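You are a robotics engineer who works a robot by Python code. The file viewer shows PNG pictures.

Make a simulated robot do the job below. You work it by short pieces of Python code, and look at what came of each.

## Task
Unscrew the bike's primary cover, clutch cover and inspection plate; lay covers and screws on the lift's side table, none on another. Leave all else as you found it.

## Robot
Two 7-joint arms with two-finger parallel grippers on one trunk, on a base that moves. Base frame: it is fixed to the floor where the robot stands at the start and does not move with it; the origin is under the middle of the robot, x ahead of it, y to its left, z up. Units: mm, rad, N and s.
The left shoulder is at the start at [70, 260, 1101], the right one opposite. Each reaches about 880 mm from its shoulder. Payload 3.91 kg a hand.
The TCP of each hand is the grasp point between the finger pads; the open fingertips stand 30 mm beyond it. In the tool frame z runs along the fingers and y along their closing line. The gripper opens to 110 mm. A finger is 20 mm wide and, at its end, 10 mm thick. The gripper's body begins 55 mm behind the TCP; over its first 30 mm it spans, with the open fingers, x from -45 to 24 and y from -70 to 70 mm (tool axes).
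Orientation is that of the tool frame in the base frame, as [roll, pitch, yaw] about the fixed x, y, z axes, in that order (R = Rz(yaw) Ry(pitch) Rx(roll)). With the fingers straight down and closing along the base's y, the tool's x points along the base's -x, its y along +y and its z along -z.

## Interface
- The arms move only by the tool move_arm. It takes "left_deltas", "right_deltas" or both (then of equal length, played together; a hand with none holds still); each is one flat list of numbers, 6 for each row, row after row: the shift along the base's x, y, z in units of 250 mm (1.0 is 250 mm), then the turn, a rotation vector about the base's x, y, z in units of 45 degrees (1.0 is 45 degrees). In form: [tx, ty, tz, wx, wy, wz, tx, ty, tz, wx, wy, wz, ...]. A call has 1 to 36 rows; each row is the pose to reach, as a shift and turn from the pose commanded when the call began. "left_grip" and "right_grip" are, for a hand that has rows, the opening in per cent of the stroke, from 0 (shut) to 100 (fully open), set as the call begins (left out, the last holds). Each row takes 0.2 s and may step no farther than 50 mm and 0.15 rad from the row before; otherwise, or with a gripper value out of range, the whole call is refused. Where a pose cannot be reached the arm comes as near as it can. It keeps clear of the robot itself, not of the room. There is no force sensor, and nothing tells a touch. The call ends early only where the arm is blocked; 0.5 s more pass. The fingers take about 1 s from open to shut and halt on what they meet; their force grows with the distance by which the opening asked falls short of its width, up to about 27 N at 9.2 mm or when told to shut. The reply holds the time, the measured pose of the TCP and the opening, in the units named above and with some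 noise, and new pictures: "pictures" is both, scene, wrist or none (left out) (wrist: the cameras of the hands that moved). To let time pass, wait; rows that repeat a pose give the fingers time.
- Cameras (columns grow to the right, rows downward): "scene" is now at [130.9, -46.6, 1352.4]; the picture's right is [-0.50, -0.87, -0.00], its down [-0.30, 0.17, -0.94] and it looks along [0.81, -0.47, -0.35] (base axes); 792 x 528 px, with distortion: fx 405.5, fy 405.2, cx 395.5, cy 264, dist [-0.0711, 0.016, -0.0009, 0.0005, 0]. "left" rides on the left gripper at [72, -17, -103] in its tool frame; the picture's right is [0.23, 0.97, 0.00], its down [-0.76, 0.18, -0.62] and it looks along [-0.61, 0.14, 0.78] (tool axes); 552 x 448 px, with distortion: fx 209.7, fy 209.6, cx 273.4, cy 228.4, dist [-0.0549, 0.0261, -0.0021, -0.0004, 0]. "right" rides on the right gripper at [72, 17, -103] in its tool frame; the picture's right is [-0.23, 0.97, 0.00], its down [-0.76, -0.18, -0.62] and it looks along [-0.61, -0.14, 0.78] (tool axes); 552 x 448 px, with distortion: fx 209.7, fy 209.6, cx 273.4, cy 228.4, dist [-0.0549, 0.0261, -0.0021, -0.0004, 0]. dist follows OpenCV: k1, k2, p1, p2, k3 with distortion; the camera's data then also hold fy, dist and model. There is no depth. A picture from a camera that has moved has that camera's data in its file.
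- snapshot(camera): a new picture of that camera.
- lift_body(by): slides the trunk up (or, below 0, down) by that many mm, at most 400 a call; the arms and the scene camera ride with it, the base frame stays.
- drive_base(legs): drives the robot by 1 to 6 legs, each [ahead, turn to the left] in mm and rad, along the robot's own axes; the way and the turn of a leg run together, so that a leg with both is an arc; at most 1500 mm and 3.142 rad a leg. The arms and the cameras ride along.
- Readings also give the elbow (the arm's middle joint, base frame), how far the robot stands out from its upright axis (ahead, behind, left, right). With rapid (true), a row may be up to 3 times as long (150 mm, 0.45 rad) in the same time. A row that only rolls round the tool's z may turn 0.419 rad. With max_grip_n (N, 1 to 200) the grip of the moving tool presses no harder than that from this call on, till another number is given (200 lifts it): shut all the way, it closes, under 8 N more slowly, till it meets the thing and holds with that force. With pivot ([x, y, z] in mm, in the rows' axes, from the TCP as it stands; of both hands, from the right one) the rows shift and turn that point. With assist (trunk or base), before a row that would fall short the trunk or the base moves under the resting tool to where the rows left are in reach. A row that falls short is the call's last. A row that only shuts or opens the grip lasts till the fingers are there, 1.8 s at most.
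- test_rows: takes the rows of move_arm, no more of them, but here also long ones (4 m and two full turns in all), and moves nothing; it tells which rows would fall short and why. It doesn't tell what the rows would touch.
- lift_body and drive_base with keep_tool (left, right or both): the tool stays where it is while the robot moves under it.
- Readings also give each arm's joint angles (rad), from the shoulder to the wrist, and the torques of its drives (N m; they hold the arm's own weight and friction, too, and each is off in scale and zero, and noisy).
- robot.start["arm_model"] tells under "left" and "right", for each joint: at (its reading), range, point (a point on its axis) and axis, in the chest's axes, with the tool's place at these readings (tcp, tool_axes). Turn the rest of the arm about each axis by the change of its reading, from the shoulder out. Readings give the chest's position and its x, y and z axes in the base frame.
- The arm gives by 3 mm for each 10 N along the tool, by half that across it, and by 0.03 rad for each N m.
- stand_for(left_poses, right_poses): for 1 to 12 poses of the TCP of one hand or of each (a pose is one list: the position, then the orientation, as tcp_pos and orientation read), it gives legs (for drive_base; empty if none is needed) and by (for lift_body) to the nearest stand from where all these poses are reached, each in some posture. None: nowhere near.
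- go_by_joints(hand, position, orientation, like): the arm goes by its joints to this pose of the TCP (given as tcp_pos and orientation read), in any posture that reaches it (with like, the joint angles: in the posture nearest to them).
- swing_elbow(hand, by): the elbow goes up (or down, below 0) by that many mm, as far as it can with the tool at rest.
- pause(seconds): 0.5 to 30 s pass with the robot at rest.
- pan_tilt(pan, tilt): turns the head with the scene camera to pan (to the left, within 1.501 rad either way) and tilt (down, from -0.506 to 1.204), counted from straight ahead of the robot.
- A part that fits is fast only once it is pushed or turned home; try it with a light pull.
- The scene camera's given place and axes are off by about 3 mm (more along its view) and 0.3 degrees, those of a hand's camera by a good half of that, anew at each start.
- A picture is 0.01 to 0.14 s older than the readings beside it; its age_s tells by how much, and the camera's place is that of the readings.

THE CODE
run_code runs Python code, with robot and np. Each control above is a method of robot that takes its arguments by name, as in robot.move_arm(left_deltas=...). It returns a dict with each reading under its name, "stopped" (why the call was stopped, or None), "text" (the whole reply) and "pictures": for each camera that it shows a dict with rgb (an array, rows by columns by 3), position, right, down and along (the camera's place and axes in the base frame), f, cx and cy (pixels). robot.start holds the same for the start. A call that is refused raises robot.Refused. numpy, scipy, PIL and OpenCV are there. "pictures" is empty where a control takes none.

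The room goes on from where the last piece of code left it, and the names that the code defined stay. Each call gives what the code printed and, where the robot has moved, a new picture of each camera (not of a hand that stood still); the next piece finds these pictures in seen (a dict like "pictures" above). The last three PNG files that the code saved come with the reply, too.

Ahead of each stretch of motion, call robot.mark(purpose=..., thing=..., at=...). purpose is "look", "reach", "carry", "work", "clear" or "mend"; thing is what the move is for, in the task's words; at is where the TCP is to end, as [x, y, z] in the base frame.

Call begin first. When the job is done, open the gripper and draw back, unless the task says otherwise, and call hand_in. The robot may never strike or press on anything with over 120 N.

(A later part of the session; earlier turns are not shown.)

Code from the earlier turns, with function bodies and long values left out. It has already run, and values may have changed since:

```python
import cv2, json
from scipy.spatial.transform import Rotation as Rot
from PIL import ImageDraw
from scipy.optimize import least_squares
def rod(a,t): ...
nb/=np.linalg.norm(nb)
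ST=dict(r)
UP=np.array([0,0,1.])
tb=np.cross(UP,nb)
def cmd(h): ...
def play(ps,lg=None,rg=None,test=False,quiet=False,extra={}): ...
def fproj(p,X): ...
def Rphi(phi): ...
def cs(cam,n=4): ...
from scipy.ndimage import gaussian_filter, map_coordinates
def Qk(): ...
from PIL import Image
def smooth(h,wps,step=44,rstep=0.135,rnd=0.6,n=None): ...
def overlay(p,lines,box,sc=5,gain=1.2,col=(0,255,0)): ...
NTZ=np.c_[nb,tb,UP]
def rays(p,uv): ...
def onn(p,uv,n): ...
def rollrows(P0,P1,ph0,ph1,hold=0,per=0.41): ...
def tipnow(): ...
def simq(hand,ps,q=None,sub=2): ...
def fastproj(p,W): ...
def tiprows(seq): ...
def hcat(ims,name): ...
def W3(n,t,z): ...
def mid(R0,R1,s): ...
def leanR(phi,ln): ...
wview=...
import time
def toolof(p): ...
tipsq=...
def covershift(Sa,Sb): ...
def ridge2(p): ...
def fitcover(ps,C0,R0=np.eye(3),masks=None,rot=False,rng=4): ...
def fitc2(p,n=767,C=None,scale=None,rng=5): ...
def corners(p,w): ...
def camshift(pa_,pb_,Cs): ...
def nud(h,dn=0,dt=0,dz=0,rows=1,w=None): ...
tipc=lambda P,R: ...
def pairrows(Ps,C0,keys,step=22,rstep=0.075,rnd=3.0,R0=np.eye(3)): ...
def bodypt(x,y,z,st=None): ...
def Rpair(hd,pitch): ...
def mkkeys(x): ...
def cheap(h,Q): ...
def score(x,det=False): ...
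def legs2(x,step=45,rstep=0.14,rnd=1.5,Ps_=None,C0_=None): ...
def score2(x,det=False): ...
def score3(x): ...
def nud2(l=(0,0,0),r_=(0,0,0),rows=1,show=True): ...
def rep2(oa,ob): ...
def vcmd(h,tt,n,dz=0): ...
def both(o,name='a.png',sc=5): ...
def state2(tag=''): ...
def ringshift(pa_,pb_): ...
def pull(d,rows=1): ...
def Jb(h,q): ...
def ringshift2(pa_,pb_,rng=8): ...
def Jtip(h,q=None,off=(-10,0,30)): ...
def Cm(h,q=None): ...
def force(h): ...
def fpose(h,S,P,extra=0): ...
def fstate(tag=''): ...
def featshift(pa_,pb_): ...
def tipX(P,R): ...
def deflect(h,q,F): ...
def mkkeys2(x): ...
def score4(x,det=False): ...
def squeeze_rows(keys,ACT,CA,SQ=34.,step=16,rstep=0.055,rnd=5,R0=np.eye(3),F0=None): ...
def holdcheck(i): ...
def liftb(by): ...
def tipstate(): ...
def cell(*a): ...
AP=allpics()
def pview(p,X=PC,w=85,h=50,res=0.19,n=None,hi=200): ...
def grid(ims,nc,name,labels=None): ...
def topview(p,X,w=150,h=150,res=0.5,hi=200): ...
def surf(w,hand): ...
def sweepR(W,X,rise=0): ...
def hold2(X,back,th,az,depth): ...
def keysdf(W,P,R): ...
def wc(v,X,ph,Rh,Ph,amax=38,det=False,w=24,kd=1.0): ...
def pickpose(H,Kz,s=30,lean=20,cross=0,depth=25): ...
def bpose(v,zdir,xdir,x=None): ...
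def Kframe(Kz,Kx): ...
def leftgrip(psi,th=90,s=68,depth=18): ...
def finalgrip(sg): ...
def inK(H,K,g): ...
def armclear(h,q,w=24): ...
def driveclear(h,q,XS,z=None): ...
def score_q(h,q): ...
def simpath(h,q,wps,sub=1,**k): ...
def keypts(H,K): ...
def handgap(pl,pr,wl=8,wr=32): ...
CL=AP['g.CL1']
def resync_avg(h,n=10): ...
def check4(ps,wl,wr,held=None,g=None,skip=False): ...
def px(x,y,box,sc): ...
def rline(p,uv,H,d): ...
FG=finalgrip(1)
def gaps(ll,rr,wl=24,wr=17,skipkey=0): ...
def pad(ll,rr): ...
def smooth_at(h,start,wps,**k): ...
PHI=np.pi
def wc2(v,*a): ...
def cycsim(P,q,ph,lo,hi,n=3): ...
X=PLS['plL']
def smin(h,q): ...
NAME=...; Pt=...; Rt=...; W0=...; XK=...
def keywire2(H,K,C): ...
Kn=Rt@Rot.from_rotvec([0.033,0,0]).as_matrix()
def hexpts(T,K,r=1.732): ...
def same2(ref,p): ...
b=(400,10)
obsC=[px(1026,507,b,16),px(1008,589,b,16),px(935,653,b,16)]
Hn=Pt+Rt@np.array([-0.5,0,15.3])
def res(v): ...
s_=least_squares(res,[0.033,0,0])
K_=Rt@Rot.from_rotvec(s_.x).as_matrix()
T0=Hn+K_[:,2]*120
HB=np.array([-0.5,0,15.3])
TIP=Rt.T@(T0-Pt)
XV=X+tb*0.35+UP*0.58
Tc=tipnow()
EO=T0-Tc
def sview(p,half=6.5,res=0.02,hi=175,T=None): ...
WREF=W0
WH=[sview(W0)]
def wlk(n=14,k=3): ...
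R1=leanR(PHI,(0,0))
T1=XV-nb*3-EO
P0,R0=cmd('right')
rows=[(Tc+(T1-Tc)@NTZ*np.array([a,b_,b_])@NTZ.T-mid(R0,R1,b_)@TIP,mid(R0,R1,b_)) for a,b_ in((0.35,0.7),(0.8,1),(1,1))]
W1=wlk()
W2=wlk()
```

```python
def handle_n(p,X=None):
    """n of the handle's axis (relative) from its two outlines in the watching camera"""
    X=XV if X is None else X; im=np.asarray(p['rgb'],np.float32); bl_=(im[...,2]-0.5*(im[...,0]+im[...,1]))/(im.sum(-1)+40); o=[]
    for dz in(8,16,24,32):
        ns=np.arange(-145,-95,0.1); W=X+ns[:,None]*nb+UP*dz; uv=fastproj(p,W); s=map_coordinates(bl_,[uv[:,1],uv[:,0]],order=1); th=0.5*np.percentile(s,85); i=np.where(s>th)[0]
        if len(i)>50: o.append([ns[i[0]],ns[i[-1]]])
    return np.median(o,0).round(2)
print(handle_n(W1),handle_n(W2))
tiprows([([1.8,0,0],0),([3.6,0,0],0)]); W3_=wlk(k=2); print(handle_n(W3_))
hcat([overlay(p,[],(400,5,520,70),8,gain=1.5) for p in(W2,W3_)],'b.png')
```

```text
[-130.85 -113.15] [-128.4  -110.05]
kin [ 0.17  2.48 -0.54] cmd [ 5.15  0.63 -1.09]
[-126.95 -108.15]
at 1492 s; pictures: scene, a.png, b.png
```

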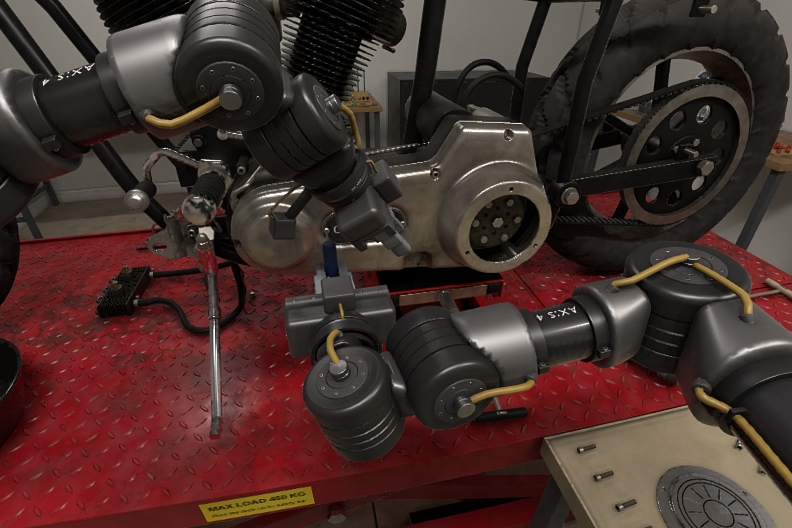

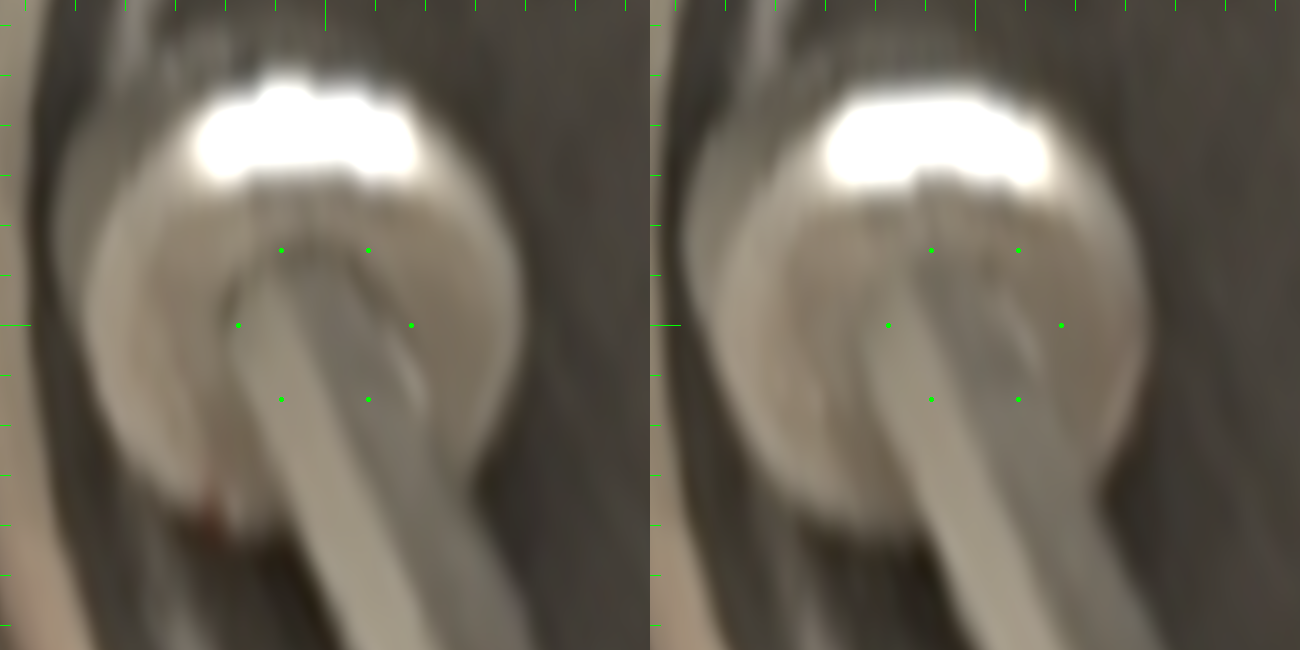

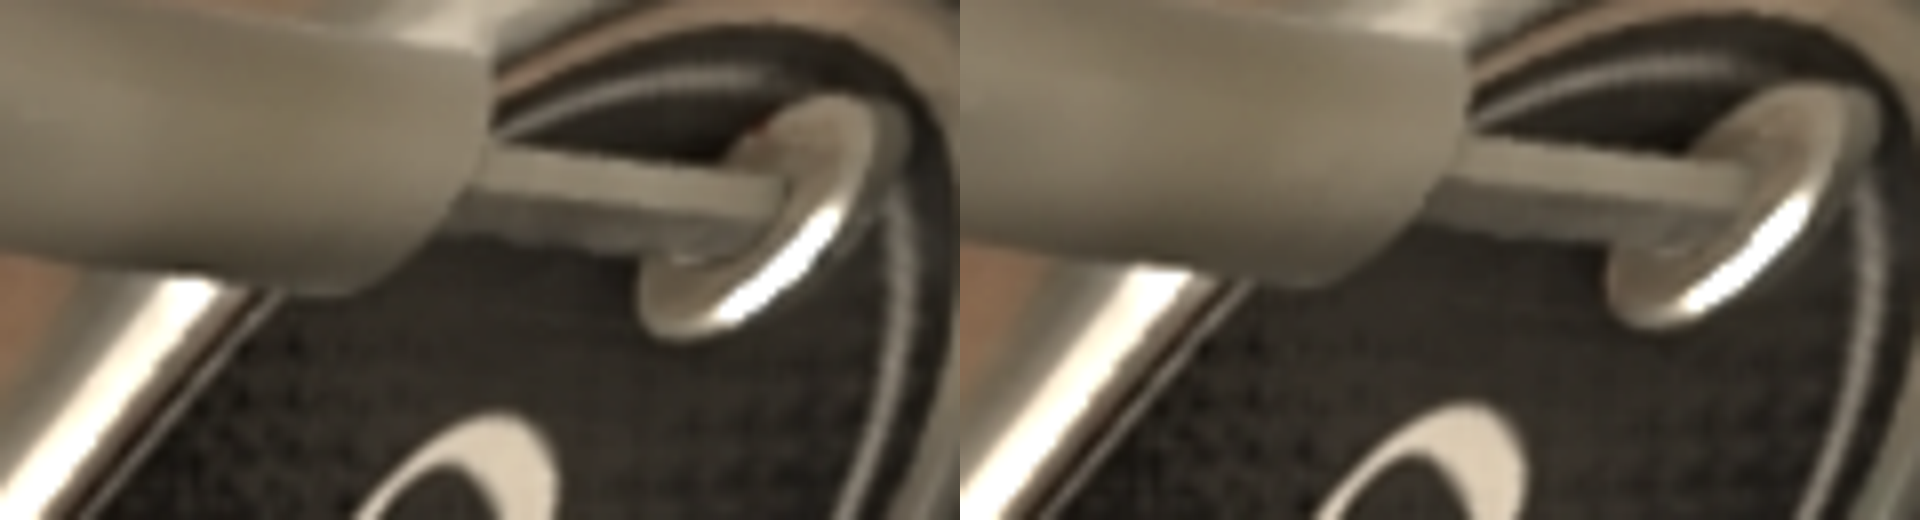

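```python
def sockzoom(p,X,half=3.2,res=0.008,lo=10,hi=170):
    g_=np.arange(-half,half,res); A,B=np.meshgrid(-g_,-g_); W=X+A[...,None]*tb+B[...,None]*UP; uv=fastproj(p,W); im=np.asarray(p['rgb'],np.float32).mean(-1)
    a=map_coordinates(im,[uv[...,1],uv[...,0]],order=3); v=np.clip((a-lo)/(hi-lo),0,1); c=cv2.applyColorMap((v*255).astype(np.uint8),cv2.COLORMAP_TURBO)[...,::-1]; return Image.fromarray(c)
cands=[]
for k,p in AP.items():
    if 'dist' not in p or p['rgb'].shape[1]>600 or k.startswith('AP.'): continue
    d=X-np.array(p['position'])
    if d@np.array(p['along'])<0.45*np.linalg.norm(d): continue
    uv=fastproj(p,np.array([X,X+tb,X+UP]))
    if 3<uv[0,0]<549 and 3<uv[0,1]<200: cands.append((round(float(np.linalg.svd(uv[1:]-uv[0],compute_uv=False)[1]),2),k))
print(sorted(cands)[::-1][:8])
hcat([sockzoom(CL,W3(822.3,-435.35,1012.5),hi=130),sockzoom(W0,XV)],'a.png')
hcat([overlay(CL,[],(int(fproj(CL,X)[0][0])-28,0,int(fproj(CL,X)[0][0])+28,70),13,gain=1.5),overlay(W0,[],(472,14,514,56),20,gain=1.5)],'b.png')
```

```text
[(3.19, 'pics.CL1'), (3.19, 'g.CL1'), (3.19, 'cands.CL1'), (3.19, 'CL1'), (0.89, 'S_.right'), (0.89, 'LK.right'), (0.69, 'pics.q'), (0.69, 'pics.V2')]
at 1492 s; pictures: a.png, b.png
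```

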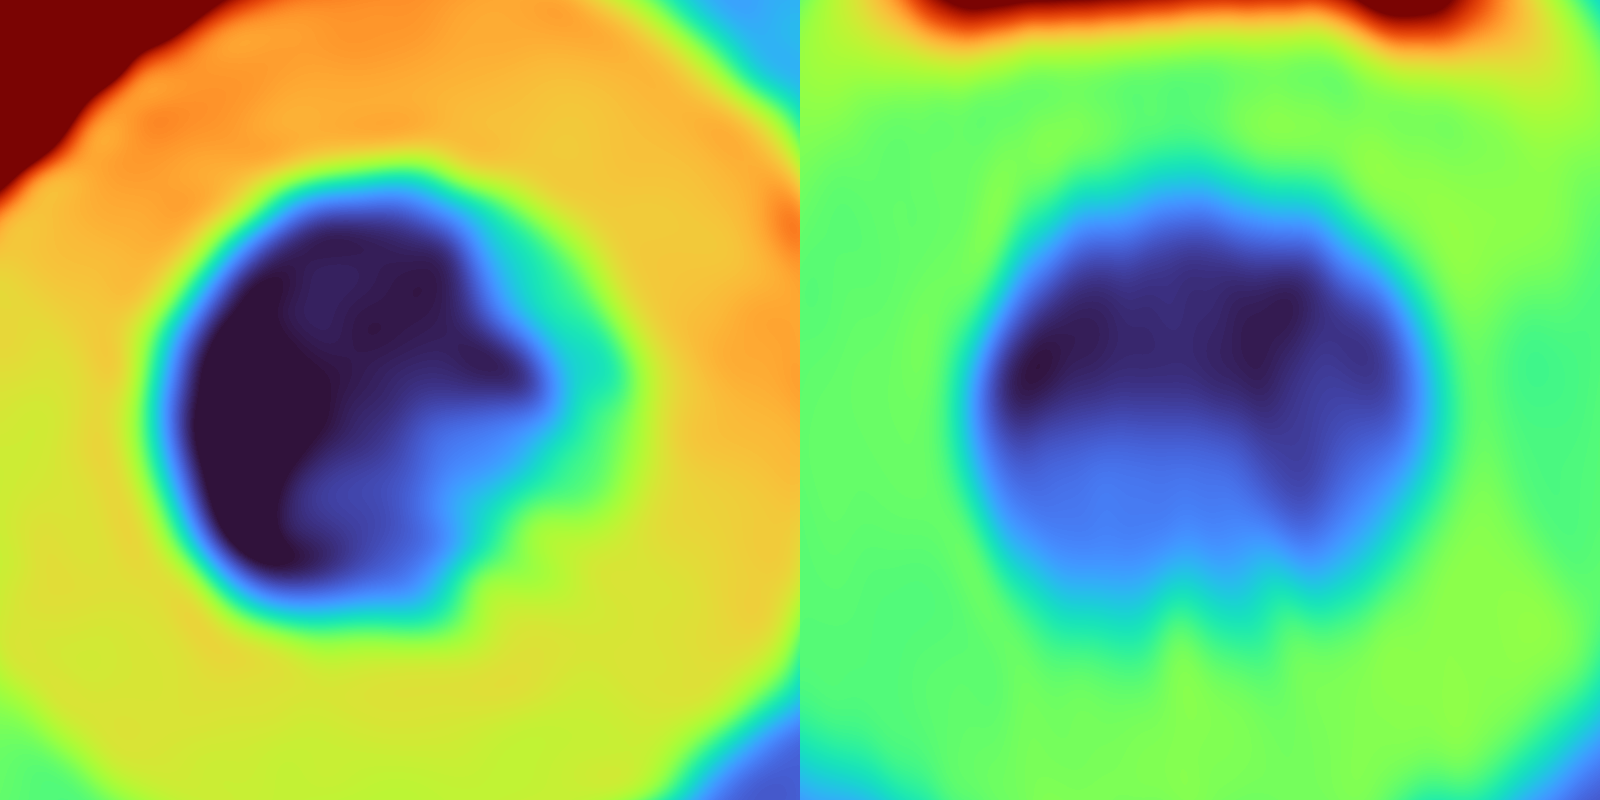

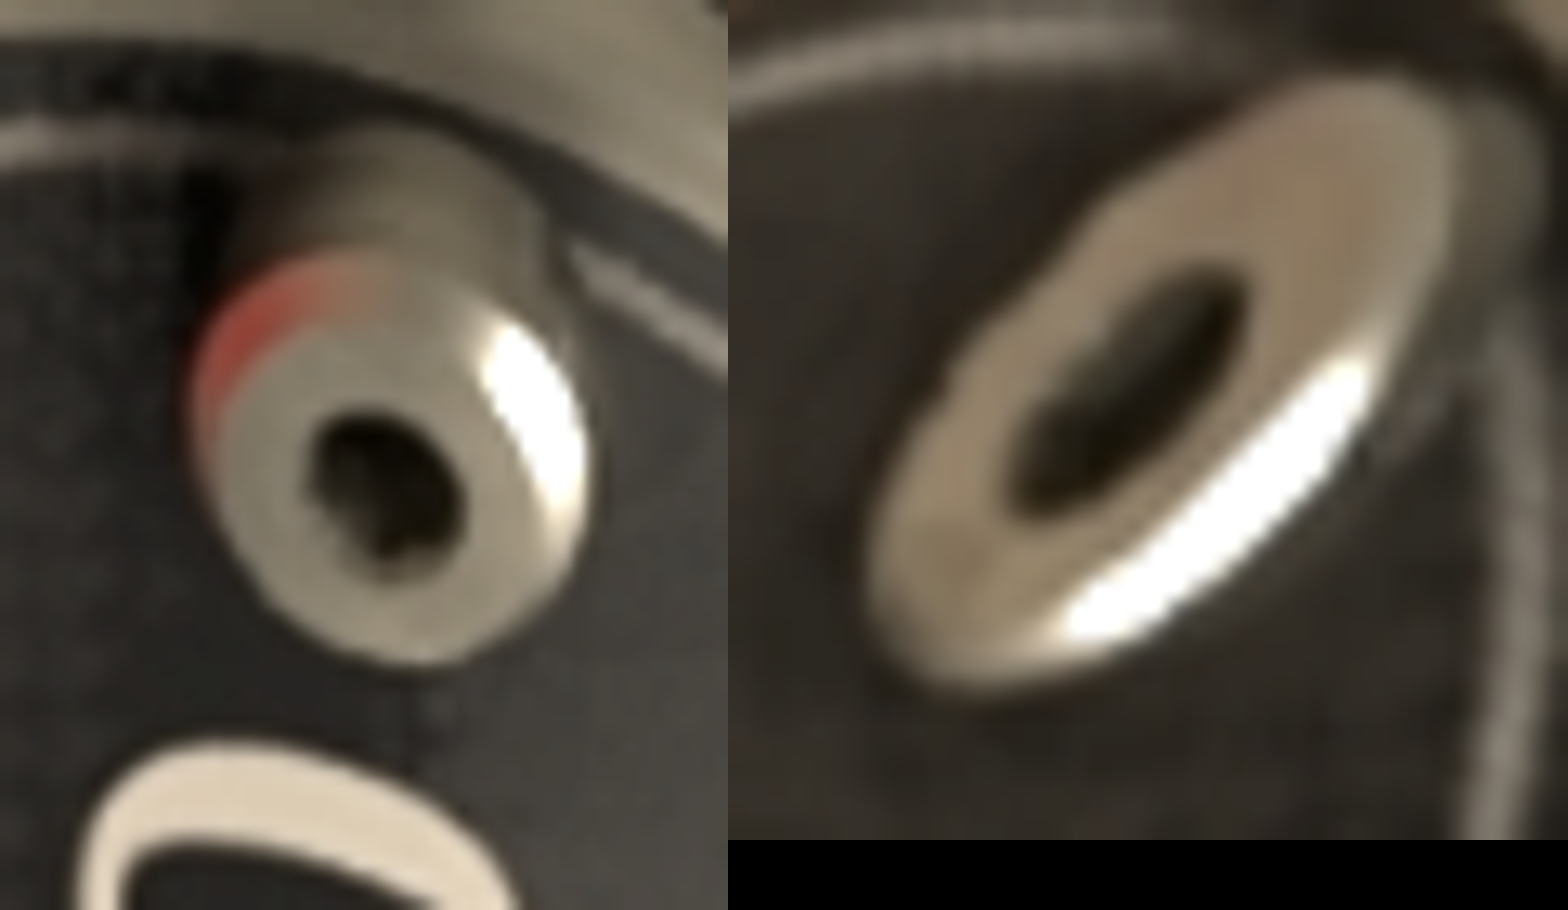

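```python
def scene_shift(p,ref=None):
    """image shift of the plate near the screw, as mm on the plate"""
    ref=WREF if ref is None else ref; g_=np.arange(-9,9,0.15); A,B=np.meshgrid(-g_,-g_); C0=SHC+A[...,None]*tb+B[...,None]*UP
    f=lambda q,d:map_coordinates(np.asarray(q['rgb'],np.float32).mean(-1),fastproj(q,C0+d[0]*tb+d[1]*UP)[...,::-1].transpose(2,0,1),order=1); a=f(ref,(0,0)); a=(a-a.mean())/a.std()
    def e(d): b=f(p,d); return ((b-b.mean())/b.std()-a).ravel()
    return least_squares(e,[0,0],diff_step=None,x_scale=1,jac='3-point',loss='soft_l1',f_scale=0.3).x
SHC=W3(825.5,-455,1018)
print([scene_shift(p).round(2) for p in(W1,W2,W3_)])
tiprows([([-0.8,0.15,0.1],0.10),([-0.8,0.2,0.1],0.0),([-0.5,0.2,0.1],-0.12),([0,0.2,0.1],-0.04)]); PHI-=0.04
W4=wlk(k=2); print(handle_n(W4),scene_shift(W4).round(2)); hcat([overlay(p,[],(400,5,520,70),8,gain=1.5) for p in(W3_,W4)],'b.png')
```

```text
[array([ 0.24, -0.12]), array([ 0.28, -0.12]), array([ 0.85, -0.32])]
kin [0.21 1.19 0.11] cmd [ 5.15  0.83 -0.99]
[-126.4 -105.8] [ 0.73 -0.39]
at 1493 s; pictures: scene, right, a.png, b.png
```

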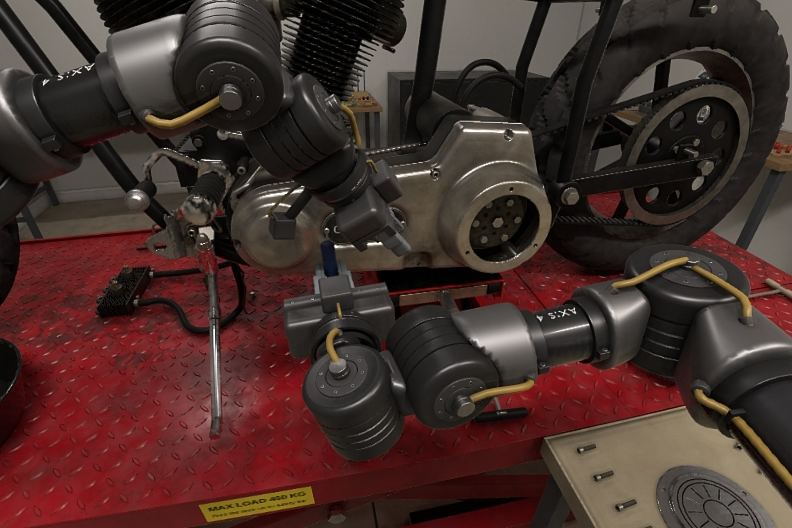

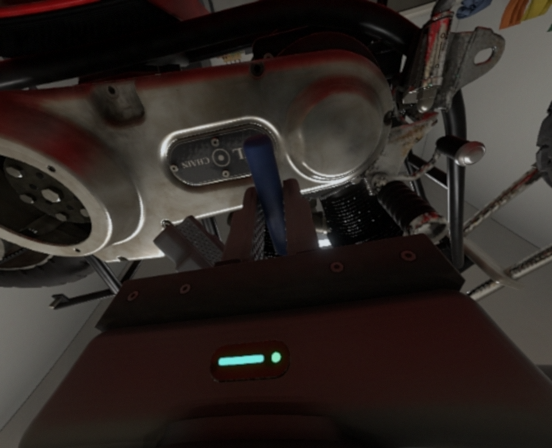

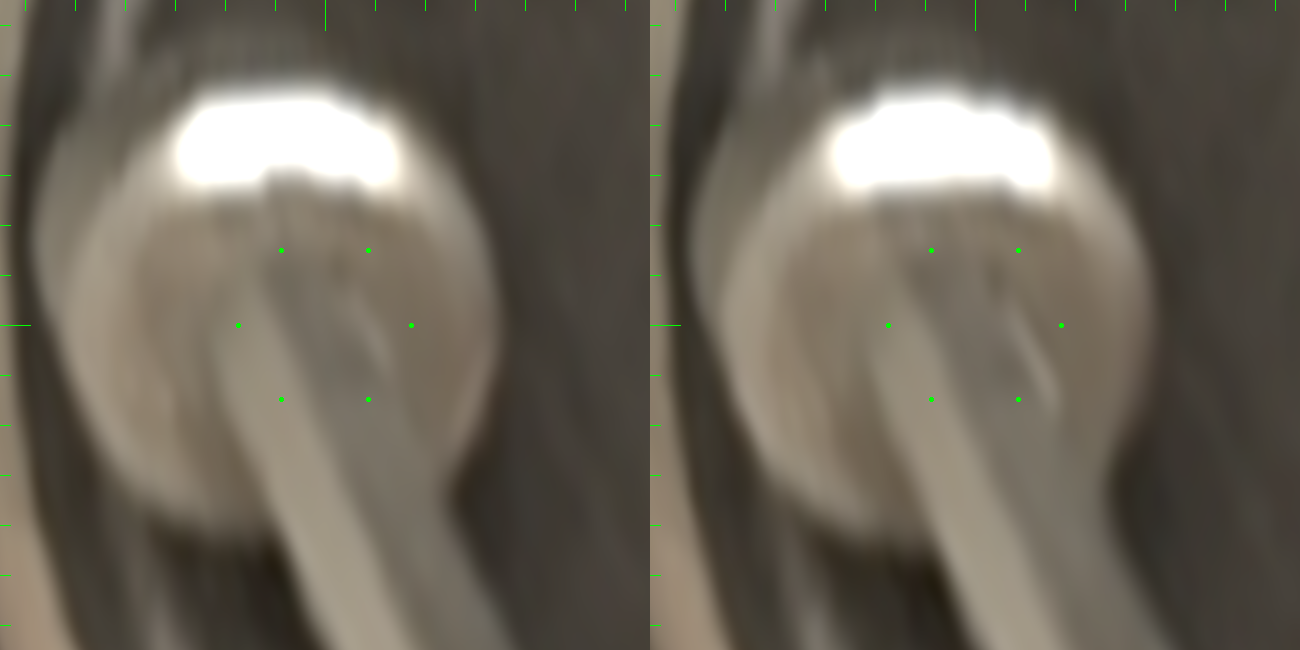

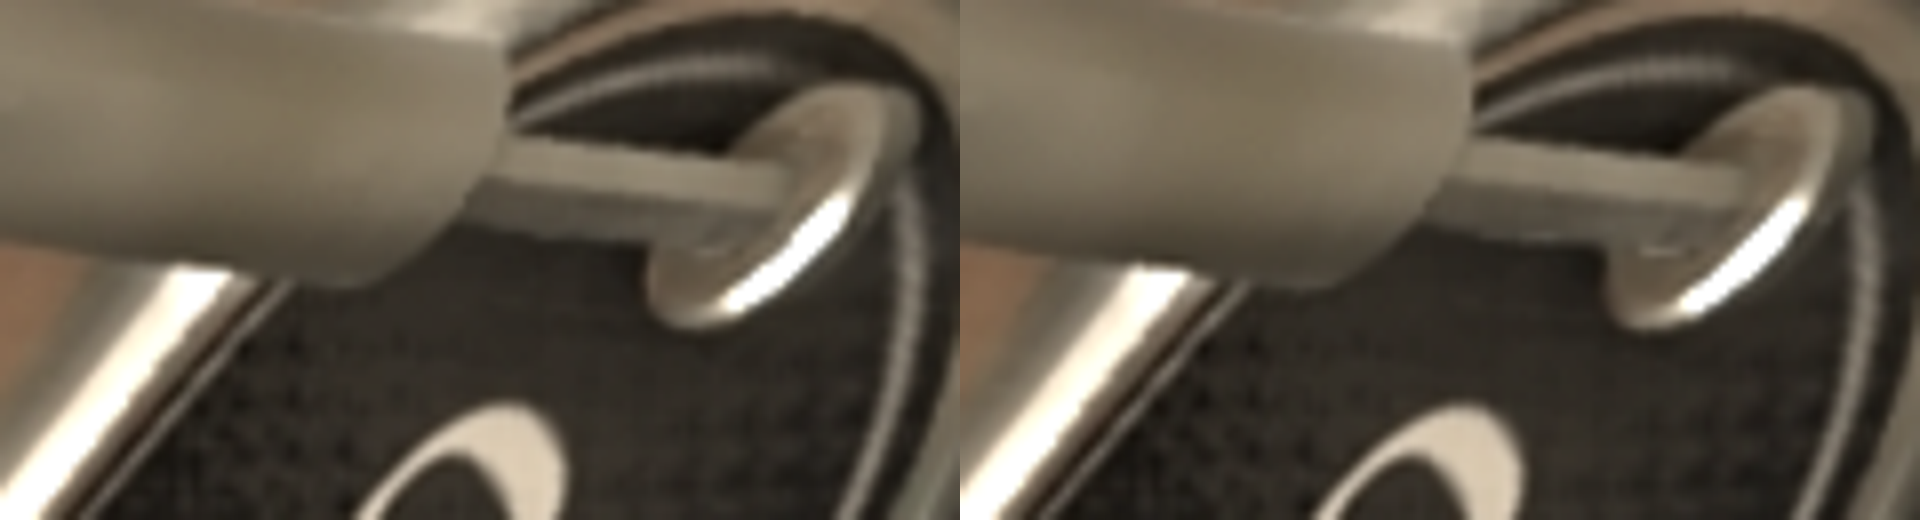

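```python
def sideview(p,X=None,sh=True,n0=-42,n1=8,half=7,res=0.04,hi=175):
    X=XV if X is None else X; C=np.array(p['position']); v=C-X; v=v-nb*(v@nb); v/=np.linalg.norm(v); u=np.cross(nb,v); d=scene_shift(p) if sh else (0,0)
    A,B=np.meshgrid(np.arange(n0,n1,res),np.arange(-half,half,res)); W=X+d[0]*tb+d[1]*UP+A[...,None]*nb+B[...,None]*u; uv=fastproj(p,W); im=np.asarray(p['rgb'],np.float32)
    a=np.stack([map_coordinates(im[...,c],[uv[...,1],uv[...,0]],order=3) for c in range(3)],-1); I=Image.fromarray((np.clip(a/hi,0,1)**0.75*255).astype(np.uint8)); dr=ImageDraw.Draw(I)
    for k in range(n0,n1): dr.line([((k-n0)/res,0),((k-n0)/res,6 if k%5 else 18)],fill=(0,255,0))
    for k in(-28.5,0):
        a_=np.linspace(0,2*np.pi,40); r_=4 if k else 1.87; Wc=X+k*nb+r_*(np.cos(a_)[:,None]*u+np.sin(a_)[:,None]*v); D=Wc-C; s=((X-C)@v)/(D@v); Wp=C+D*s[:,None]-X
        for x,y in zip((Wp@nb-n0)/res,(Wp@u+half)/res): dr.ellipse([x-1,y-1,x+1,y+1],fill=(0,255,0))
    return I
grid([sideview(p) for p in(W1,W2,W3_,W4)],1,'a.png')
```

```text
at 1493 s; pictures: a.png
```

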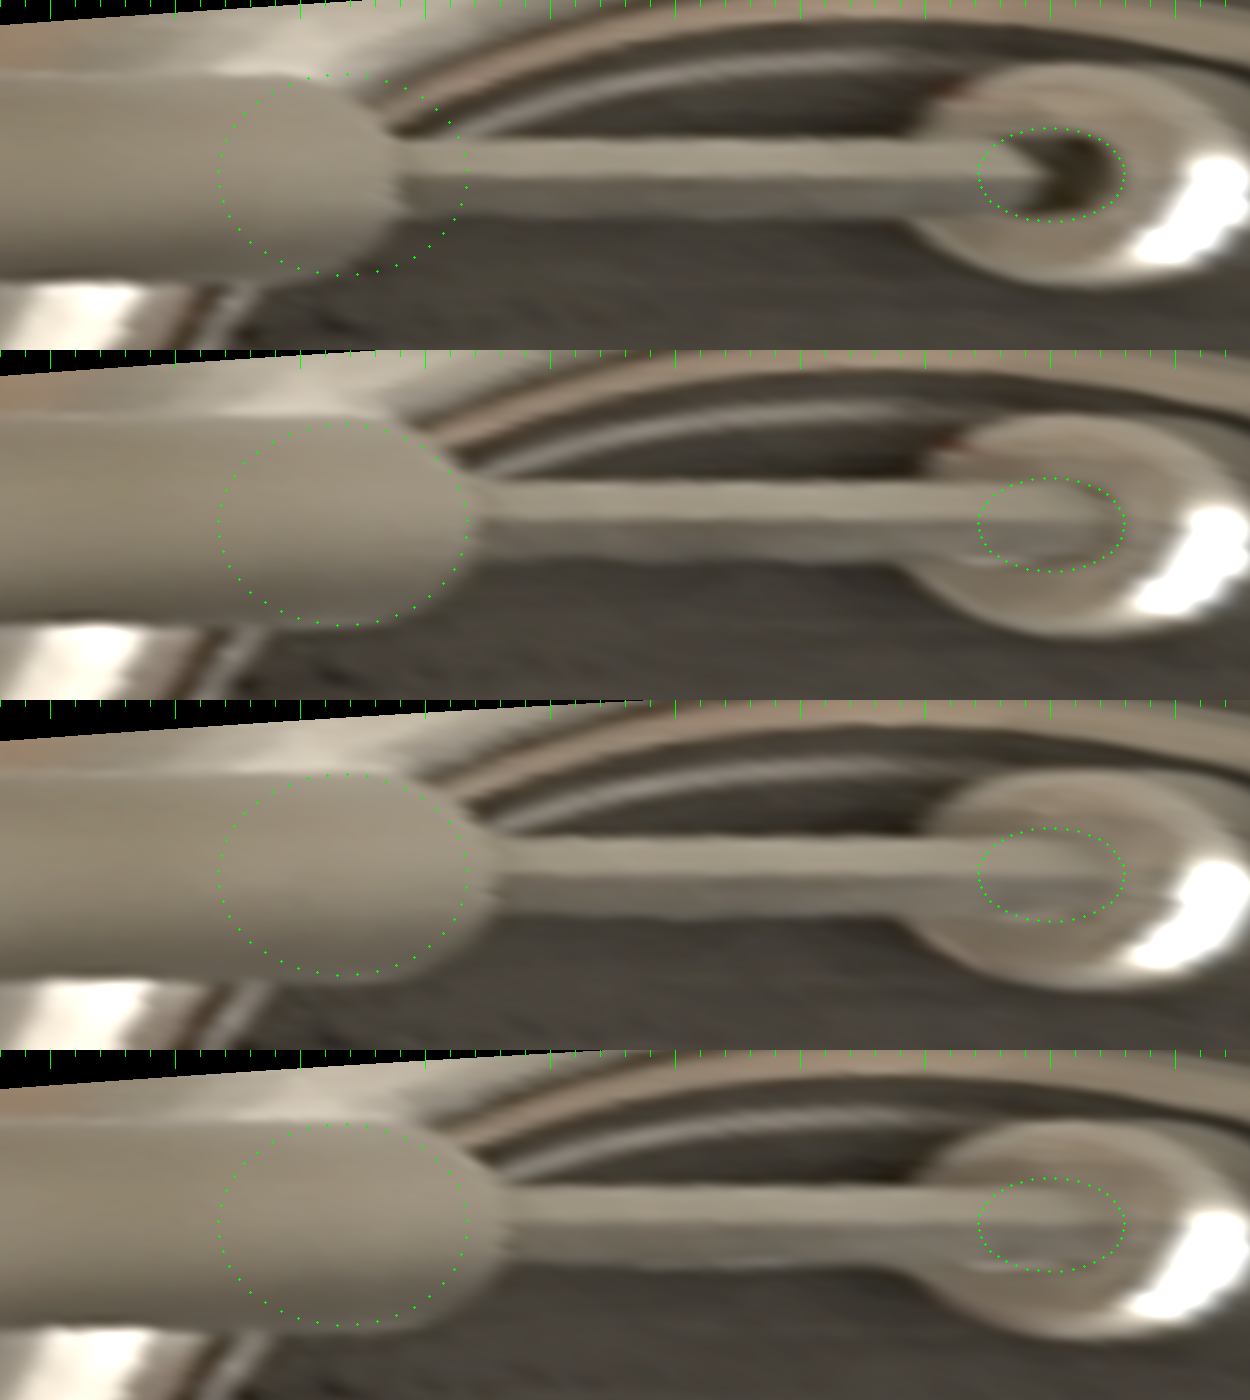

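```python
tiprows([([0.5,0,0],0.09),([1.0,0,0],-0.05),([1.2,0,0],0.04),([1.2,0,0],0.0)])
W5=wlk(k=2); print(handle_n(W5),scene_shift(W5).round(2)); grid([sideview(p) for p in(W4,W5)],1,'a.png'); print(ST['right_joint torques'])
```

```text
kin [ 0.58  3.34 -0.23] cmd [ 6.35  0.83 -0.99]
[-125.8 -105.1] [ 1.09 -0.47]
[22.9, 3.12, 8.98, -4.45, 1.36, -0.31, -0.02]
at 1494 s; pictures: scene, right, a.png
```

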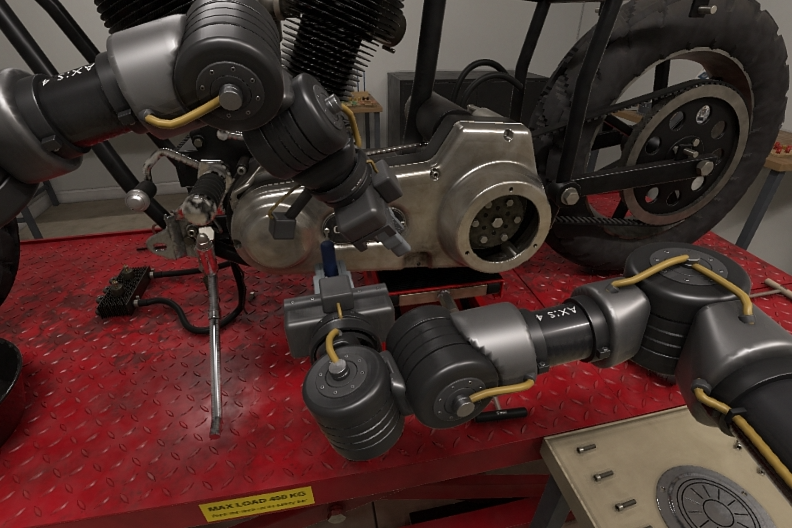

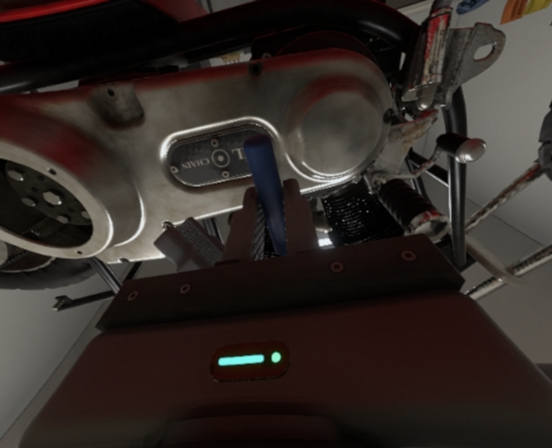

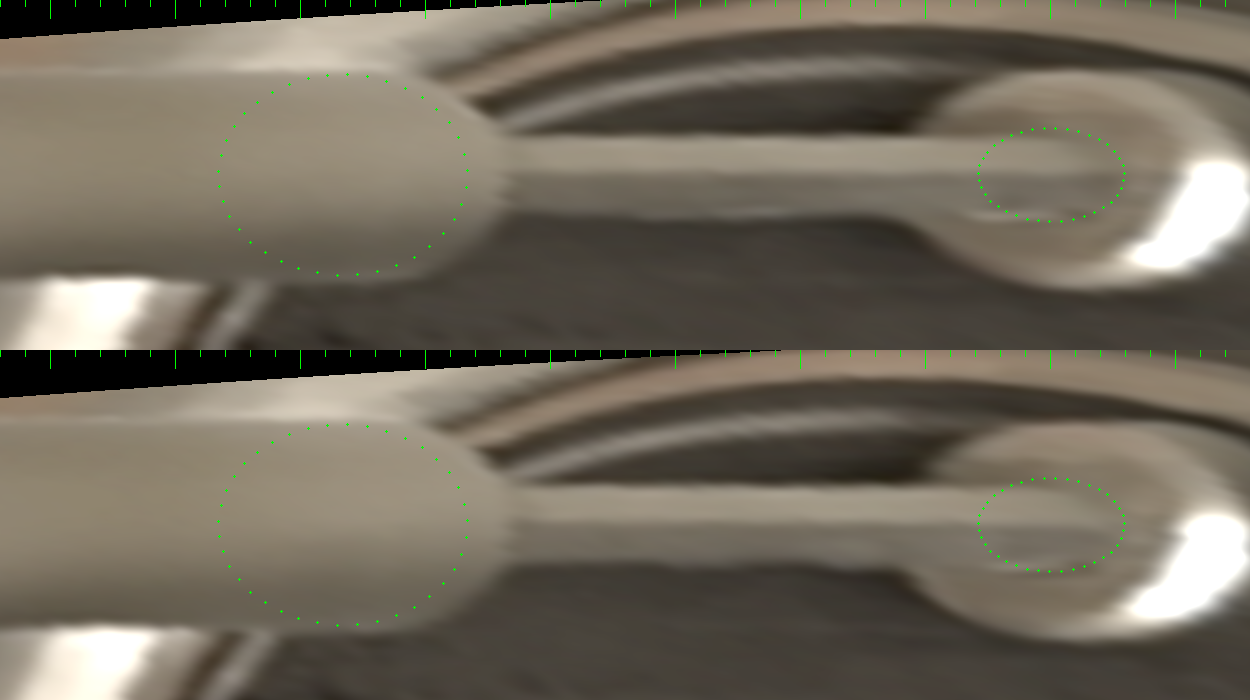

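```python
def keyrows(dphi,dn=0,per=0.2,dl=(0,0)):
    P,R=cmd('right'); T=P+R@TIP; ax=R@Qk()[:,2]; n=max(1,int(np.ceil(abs(dphi)/per))); out=[]
    for s in np.arange(1,n+1)/n: Rn=rod(ax,dphi*s)@R; out.append((T+nb*dn*s+(tb*dl[0]+UP*dl[1])*s-Rn@TIP,Rn))
    return out
rows=keyrows(-5.0,per=0.25); print(np.c_[PHI-0.25*np.arange(1,21),gaps([cmd('left')]*20,rows)[:,:2]].round(1).T)
```

```text
[[ 2.9  2.6  2.4  2.1  1.9  1.6  1.4  1.1  0.9  0.6  0.4  0.1 -0.1 -0.4 -0.6 -0.9 -1.1 -1.4 -1.6 -1.9]
 [ 4.9 -6.4 -4.  -4.1 -4.1 -3.9  5.9 18.3 20.8 23.1 18.2 17.8 19.3 18.7  4.6 -0.4 -0.4 -0.4 -2.7 -0.9]
 [31.9 30.3 31.1 35.8 41.8 35.  29.6 27.6 28.2 29.7 28.  31.2 32.9 29.9 29.2 31.8 38.2 39.4 33.2 29.4]]
at 1494 s; pictures: none, as the robot has not moved
```

```python
def plan_left(goal,pre,rrows=None,tmax=8,seed=0,start_back=0,wl=24,lo=(-30,-20,-20),hi=(20,70,70)):
    Pl,Rl=cmd('left'); Pg,Rg=goal; rng=np.random.default_rng(seed); out=[]; t0=time.time()
    a=[(Pl-Rl[:,2]*start_back,Rl)] if start_back else []; b=[(Pg-Rg[:,2]*pre,Rg)] if pre else []; P0=a[0][0] if a else Pl; P1=b[0][0] if b else Pg
    while time.time()-t0<tmax:
        u=rng.uniform(0.3,0.7); vl=P0+(P1-P0)*u+NTZ@rng.uniform(lo,hi); f=rng.uniform(0.1,0.9)
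        ll=smooth('left',a+[(vl,mid(Rl,Rg,f))]+b+[goal],rnd=0.7); rr=[cmd('right')] if rrows is None else rrows; ll,rr=pad(ll,rr)
        g=gaps(ll,rr,wl=wl); g[:,1]+=5; L=sum(np.linalg.norm(ll[i+1][0]-ll[i][0]) for i in range(len(ll)-1)); out.append((min(g[:,:3].min(),12)-0.3*len(ll)-0.01*L,g.min(0).round(),ll,rr))
    out.sort(key=lambda x:-x[0]); print('gaps',out[0][1],'rows',len(out[0][2])); return out[0][2],out[0][3]
Ph,Rh=hold2(XV,65,70,60,20); el=toolof(WREF)[0]-cmd('left')[0]; print('left offset',(el@NTZ).round(1))
ll,rr=plan_left((Ph-el,Rh),24); m,g_=check4({'left':ll},24,17,'right',FG)
if g_[0]>8 and g_[2]>4 and m[1]>6 and m[3]>10 and 'every row' in play({'left':ll},test=True)['text']:
    robot.mark(purpose='reach',thing='shaft of the key, to steady it',at=[float(v) for v in Ph])
    play({'left':ll}); H0=cs('left',15); Pm_,Rm_=toolof(H0); Kax=Rphi(PHI); Hax=XV+nb*(1.5-120)
    overlay(H0,keywire2(Hax,Kax,np.array(H0['position']))+tipsq(Pm_,Rm_,ST['left_gripper_width']),(200,60,360,270),5,gain=1.6).save('a.png')
```

```text
left offset [-0.   1.   0.9]
gaps [15. 10. 12. -0.] rows 13
rows 13 {'arms': 3.0, 'envL': 10.0, 'envR': 88.0, 'forearms': 40.0, 'furn': 217.0, 'mgL': 0.27, 'mgR': 0.34} qL [ 2.07  0.53 -1.71  1.75 -1.08  0.11  0.1 ] qR [ 1.59  0.04 -1.69  1.99 -0.15 -1.66  1.8 ]
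   hand-hand, arm-arm, key-hand, key-env [13. 45.  4. -6.] at [ 0  1 12  0]
every row is in reach
left t 1498.0 pos [ 788.3 -349.5 1027.5] err [ 0.3  1.8 -0.6] rot err [-0.001 -0.001  0.   ] w 24.3 q [ 2.06  0.54 -1.69  1.75 -1.1   0.1   0.1 ]
at 1498 s; pictures: scene, left, a.png
```

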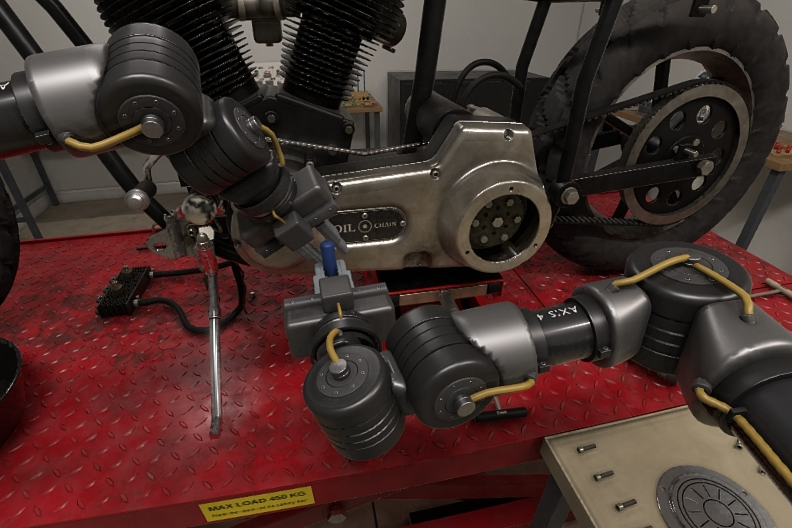

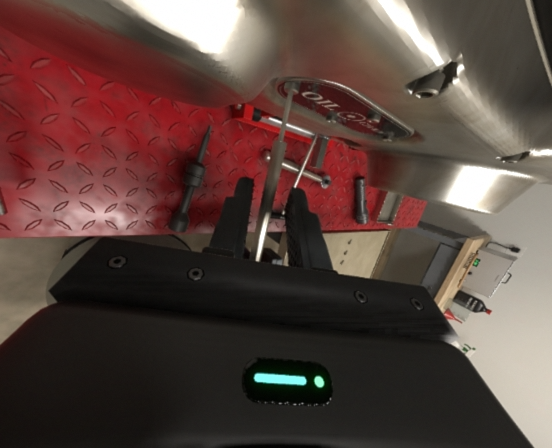

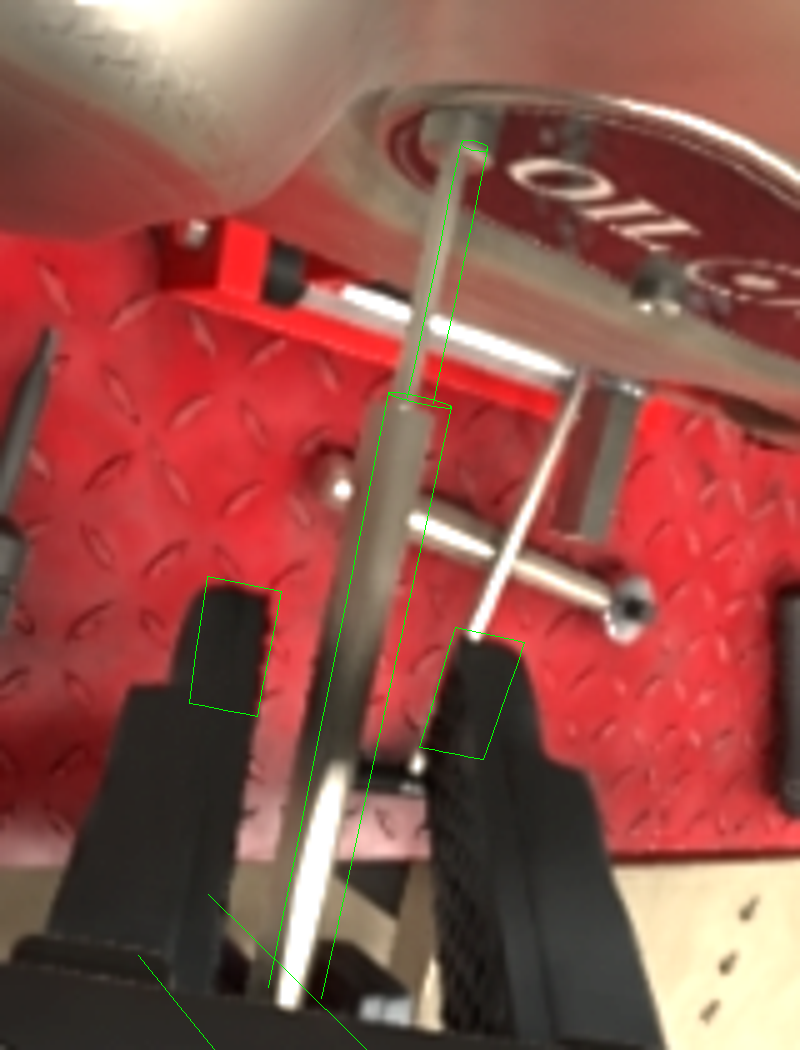

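```python
P,R=cmd('right'); Pax=P+R@HB-nb*HB[2]; print('Pax',((Pax-XV)@NTZ).round(2)); PH_LO,PH_HI=-1.4,4.1
rr=smooth('right',[(Pax,Rphi(PHI-0.36))],n=4); m,g_=check4({'right':rr+rollrows(Pax,Pax,PHI-0.36,PH_LO)},24,17,'right',FG)
def tq7(n=8): return np.mean([robot.snapshot(camera='right')['right_joint torques'] for i in range(n)],0).round(2)
def hzoom(p,box=(270,66,312,108),sc=14): return overlay(p,[],box,sc,gain=1.6)
if g_[0]>8 and g_[2]>3:
    robot.mark(purpose='work',thing='unscrew '+NAME,at=[float(v) for v in Pax])
    t_a=tq7(); play({'right':rr}); PHI-=0.36; t_b=tq7(); print(t_a,t_b); H1p=same2(H0,cs('left',15))
    play({'right':rollrows(Pax,Pax,PHI,PH_LO)}); TURN=(np.pi-PH_LO-0.15)/(2*np.pi); PHI=PH_LO; print(tq7()); H2p=same2(H0,cs('left',15))
    hcat([hzoom(p) for p in(H0,H1p,H2p)],'a.png')
```

```text
Pax [-128.95    0.83   -0.99]
rows 15 {'arms': 14.0, 'envL': 10.0, 'envR': 82.0, 'forearms': 40.0, 'furn': 153.0, 'mgL': 0.37, 'mgR': -0.02} qL [ 2.06  0.54 -1.69  1.75 -1.1   0.1   0.1 ] qR [ 1.22 -0.14 -1.07  1.87 -1.49 -1.81 -2.09]
   hand-hand, arm-arm, key-hand, key-env [ 15.  35.   7. -12.] at [10  7  0 14]
Traceback (most recent call last):
  File "code557", line 7, in <module>
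    t_a=tq7(); play({'right':rr}); PHI-=0.36; t_b=tq7(); print(t_a,t_b); H1p=same2(H0,cs('left',15))
  File "code557", line 3, in tq7
    def tq7(n=8): return np.mean([robot.snapshot(camera='right')['right_joint torques'] for i in range(n)],0).round(2)
                                  ~~~~~~~~~~~~~~~~~~~~~~~~~~~~~~^^^^^^^^^^^^^^^^^^^^^^^
KeyError: 'right_joint torques'
at 1498 s; pictures: none, as the robot has not moved
```

```python
q=simq('right',rr)[-1]
for lo,hi in((-1.0,4.3),(-1.0,4.5),(-1.15,4.4),(-0.9,4.5)): print(lo,hi,cycsim(Pax,q,PHI-0.36,lo,hi,n=4))
PH_LO,PH_HI=-1.0,4.4
robot.mark(purpose='work',thing='unscrew '+NAME,at=[float(v) for v in Pax])
t_a=ST['right_joint torques']; play({'right':rr}); PHI-=0.36; print(t_a,ST['right_joint torques']); H1p=same2(H0,cs('left',15))
play({'right':rollrows(Pax,Pax,PHI,PH_LO)}); TURN=(np.pi-PH_LO-0.15)/(2*np.pi); PHI=PH_LO; print(ST['right_joint torques']); H2p=same2(H0,cs('left',15))
hcat([hzoom(p) for p in(H0,H1p,H2p)],'a.png')
```

```text
-1.0 4.3 (0.0, 945, 140, -1.8, 1.68, array([ 1.651,  0.02 , -1.81 ,  1.959,  0.125, -1.678,  2.855]))
-1.0 4.5 (-0.02, 944, 145, -1.8, 1.75, array([ 1.665,  0.015, -1.837,  1.959,  0.187, -1.679,  3.024]))
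-1.15 4.4 (-0.04, 941, 146, -1.81, 1.75, array([ 1.655,  0.019, -1.817,  1.959,  0.141, -1.679,  2.947]))
-0.9 4.5 (-0.02, 947, 142, -1.79, 1.72, array([ 1.668,  0.014, -1.844,  1.958,  0.2  , -1.679,  3.018]))
right t 1499.2 pos [ 726.3 -363.7 1012.4] err [-5.5  0.6  0.6] rot err [-0.     0.004  0.007] w 15.9 q [ 1.55  0.03 -1.62  1.98 -0.26 -1.69  1.47]
[22.76, 4.01, 8.8, -4.31, 1.48, -0.24, 0.05] [23.3, 4.54, 8.68, -3.95, 1.29, -0.7, 0.05]
right t 1501.8 pos [ 727.2 -364.3 1011.4] err [-4.6  0.  -0.4] rot err [-0.    -0.003  0.006] w 15.9 q [ 1.3  -0.07 -1.2   1.92 -1.18 -1.76 -1.83]
[22.62, 1.22, 8.47, -1.71, 1.01, -0.98, 0.06]
at 1502 s; pictures: scene, right, a.png
```

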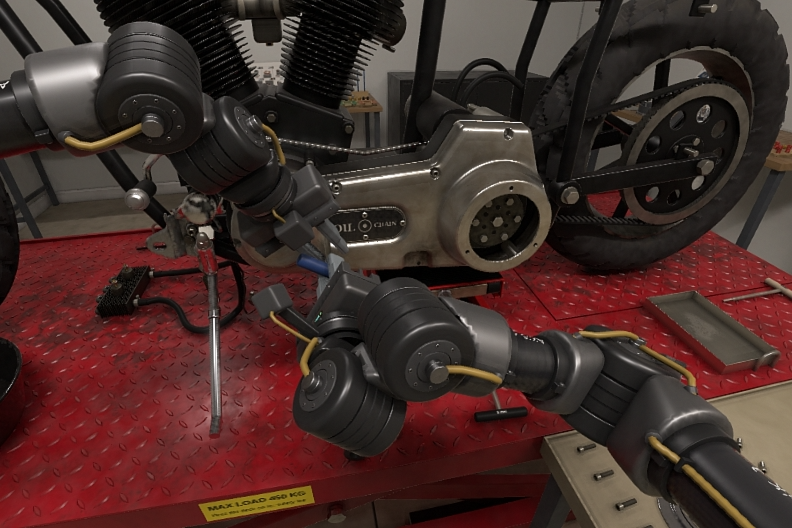

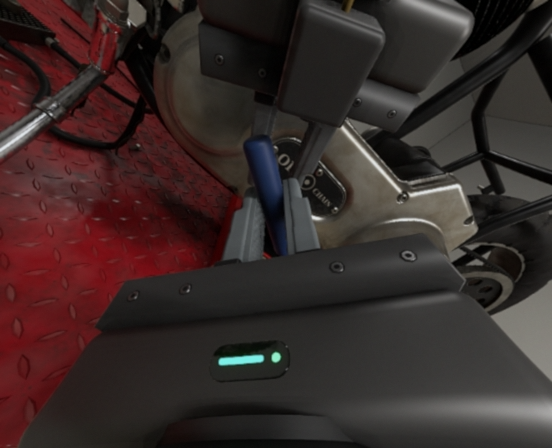

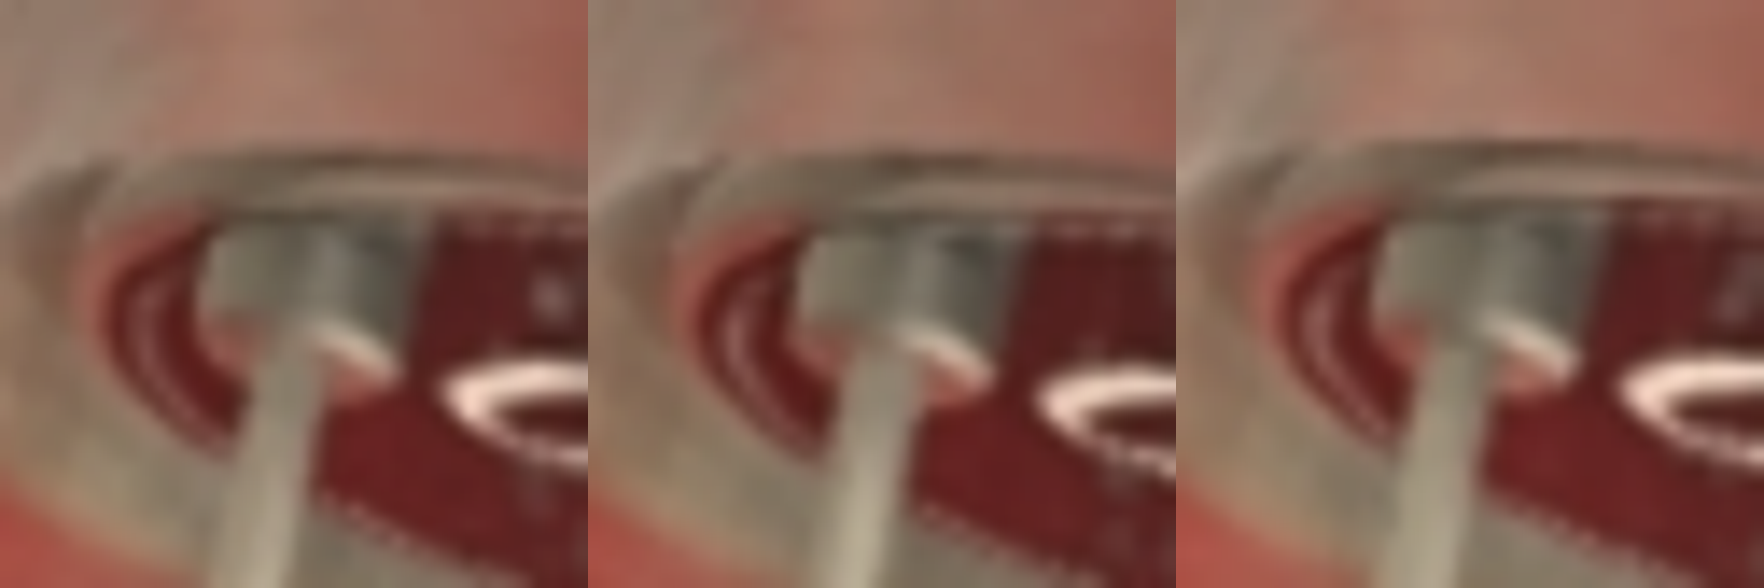

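```python
H3p=same2(H0,cs('left',40)); print(((np.array(H0['position'])-XV)@NTZ).round())
XH=onn(H0,px(298,356,(270,66),14),822.) ; XH=np.ravel(XH); print(((XH-XV)@NTZ).round(2))
C=np.array(H0['position']); d_=rays(H0,px(298,356,(270,66),14)[None])[0]; XH=C+d_/np.linalg.norm(d_)*np.linalg.norm(XV-C); print(((XH-XV)@NTZ).round(2))
grid([sideview(p,XH,sh=False,hi=150,n0=-40,n1=10) for p in(H0,H1p,H3p)],1,'a.png')
```

```text
[-41.  82. 113.]
[ 0.    1.3  -1.25]
[-0.07  1.44 -1.06]
at 1502 s; pictures: a.png
```

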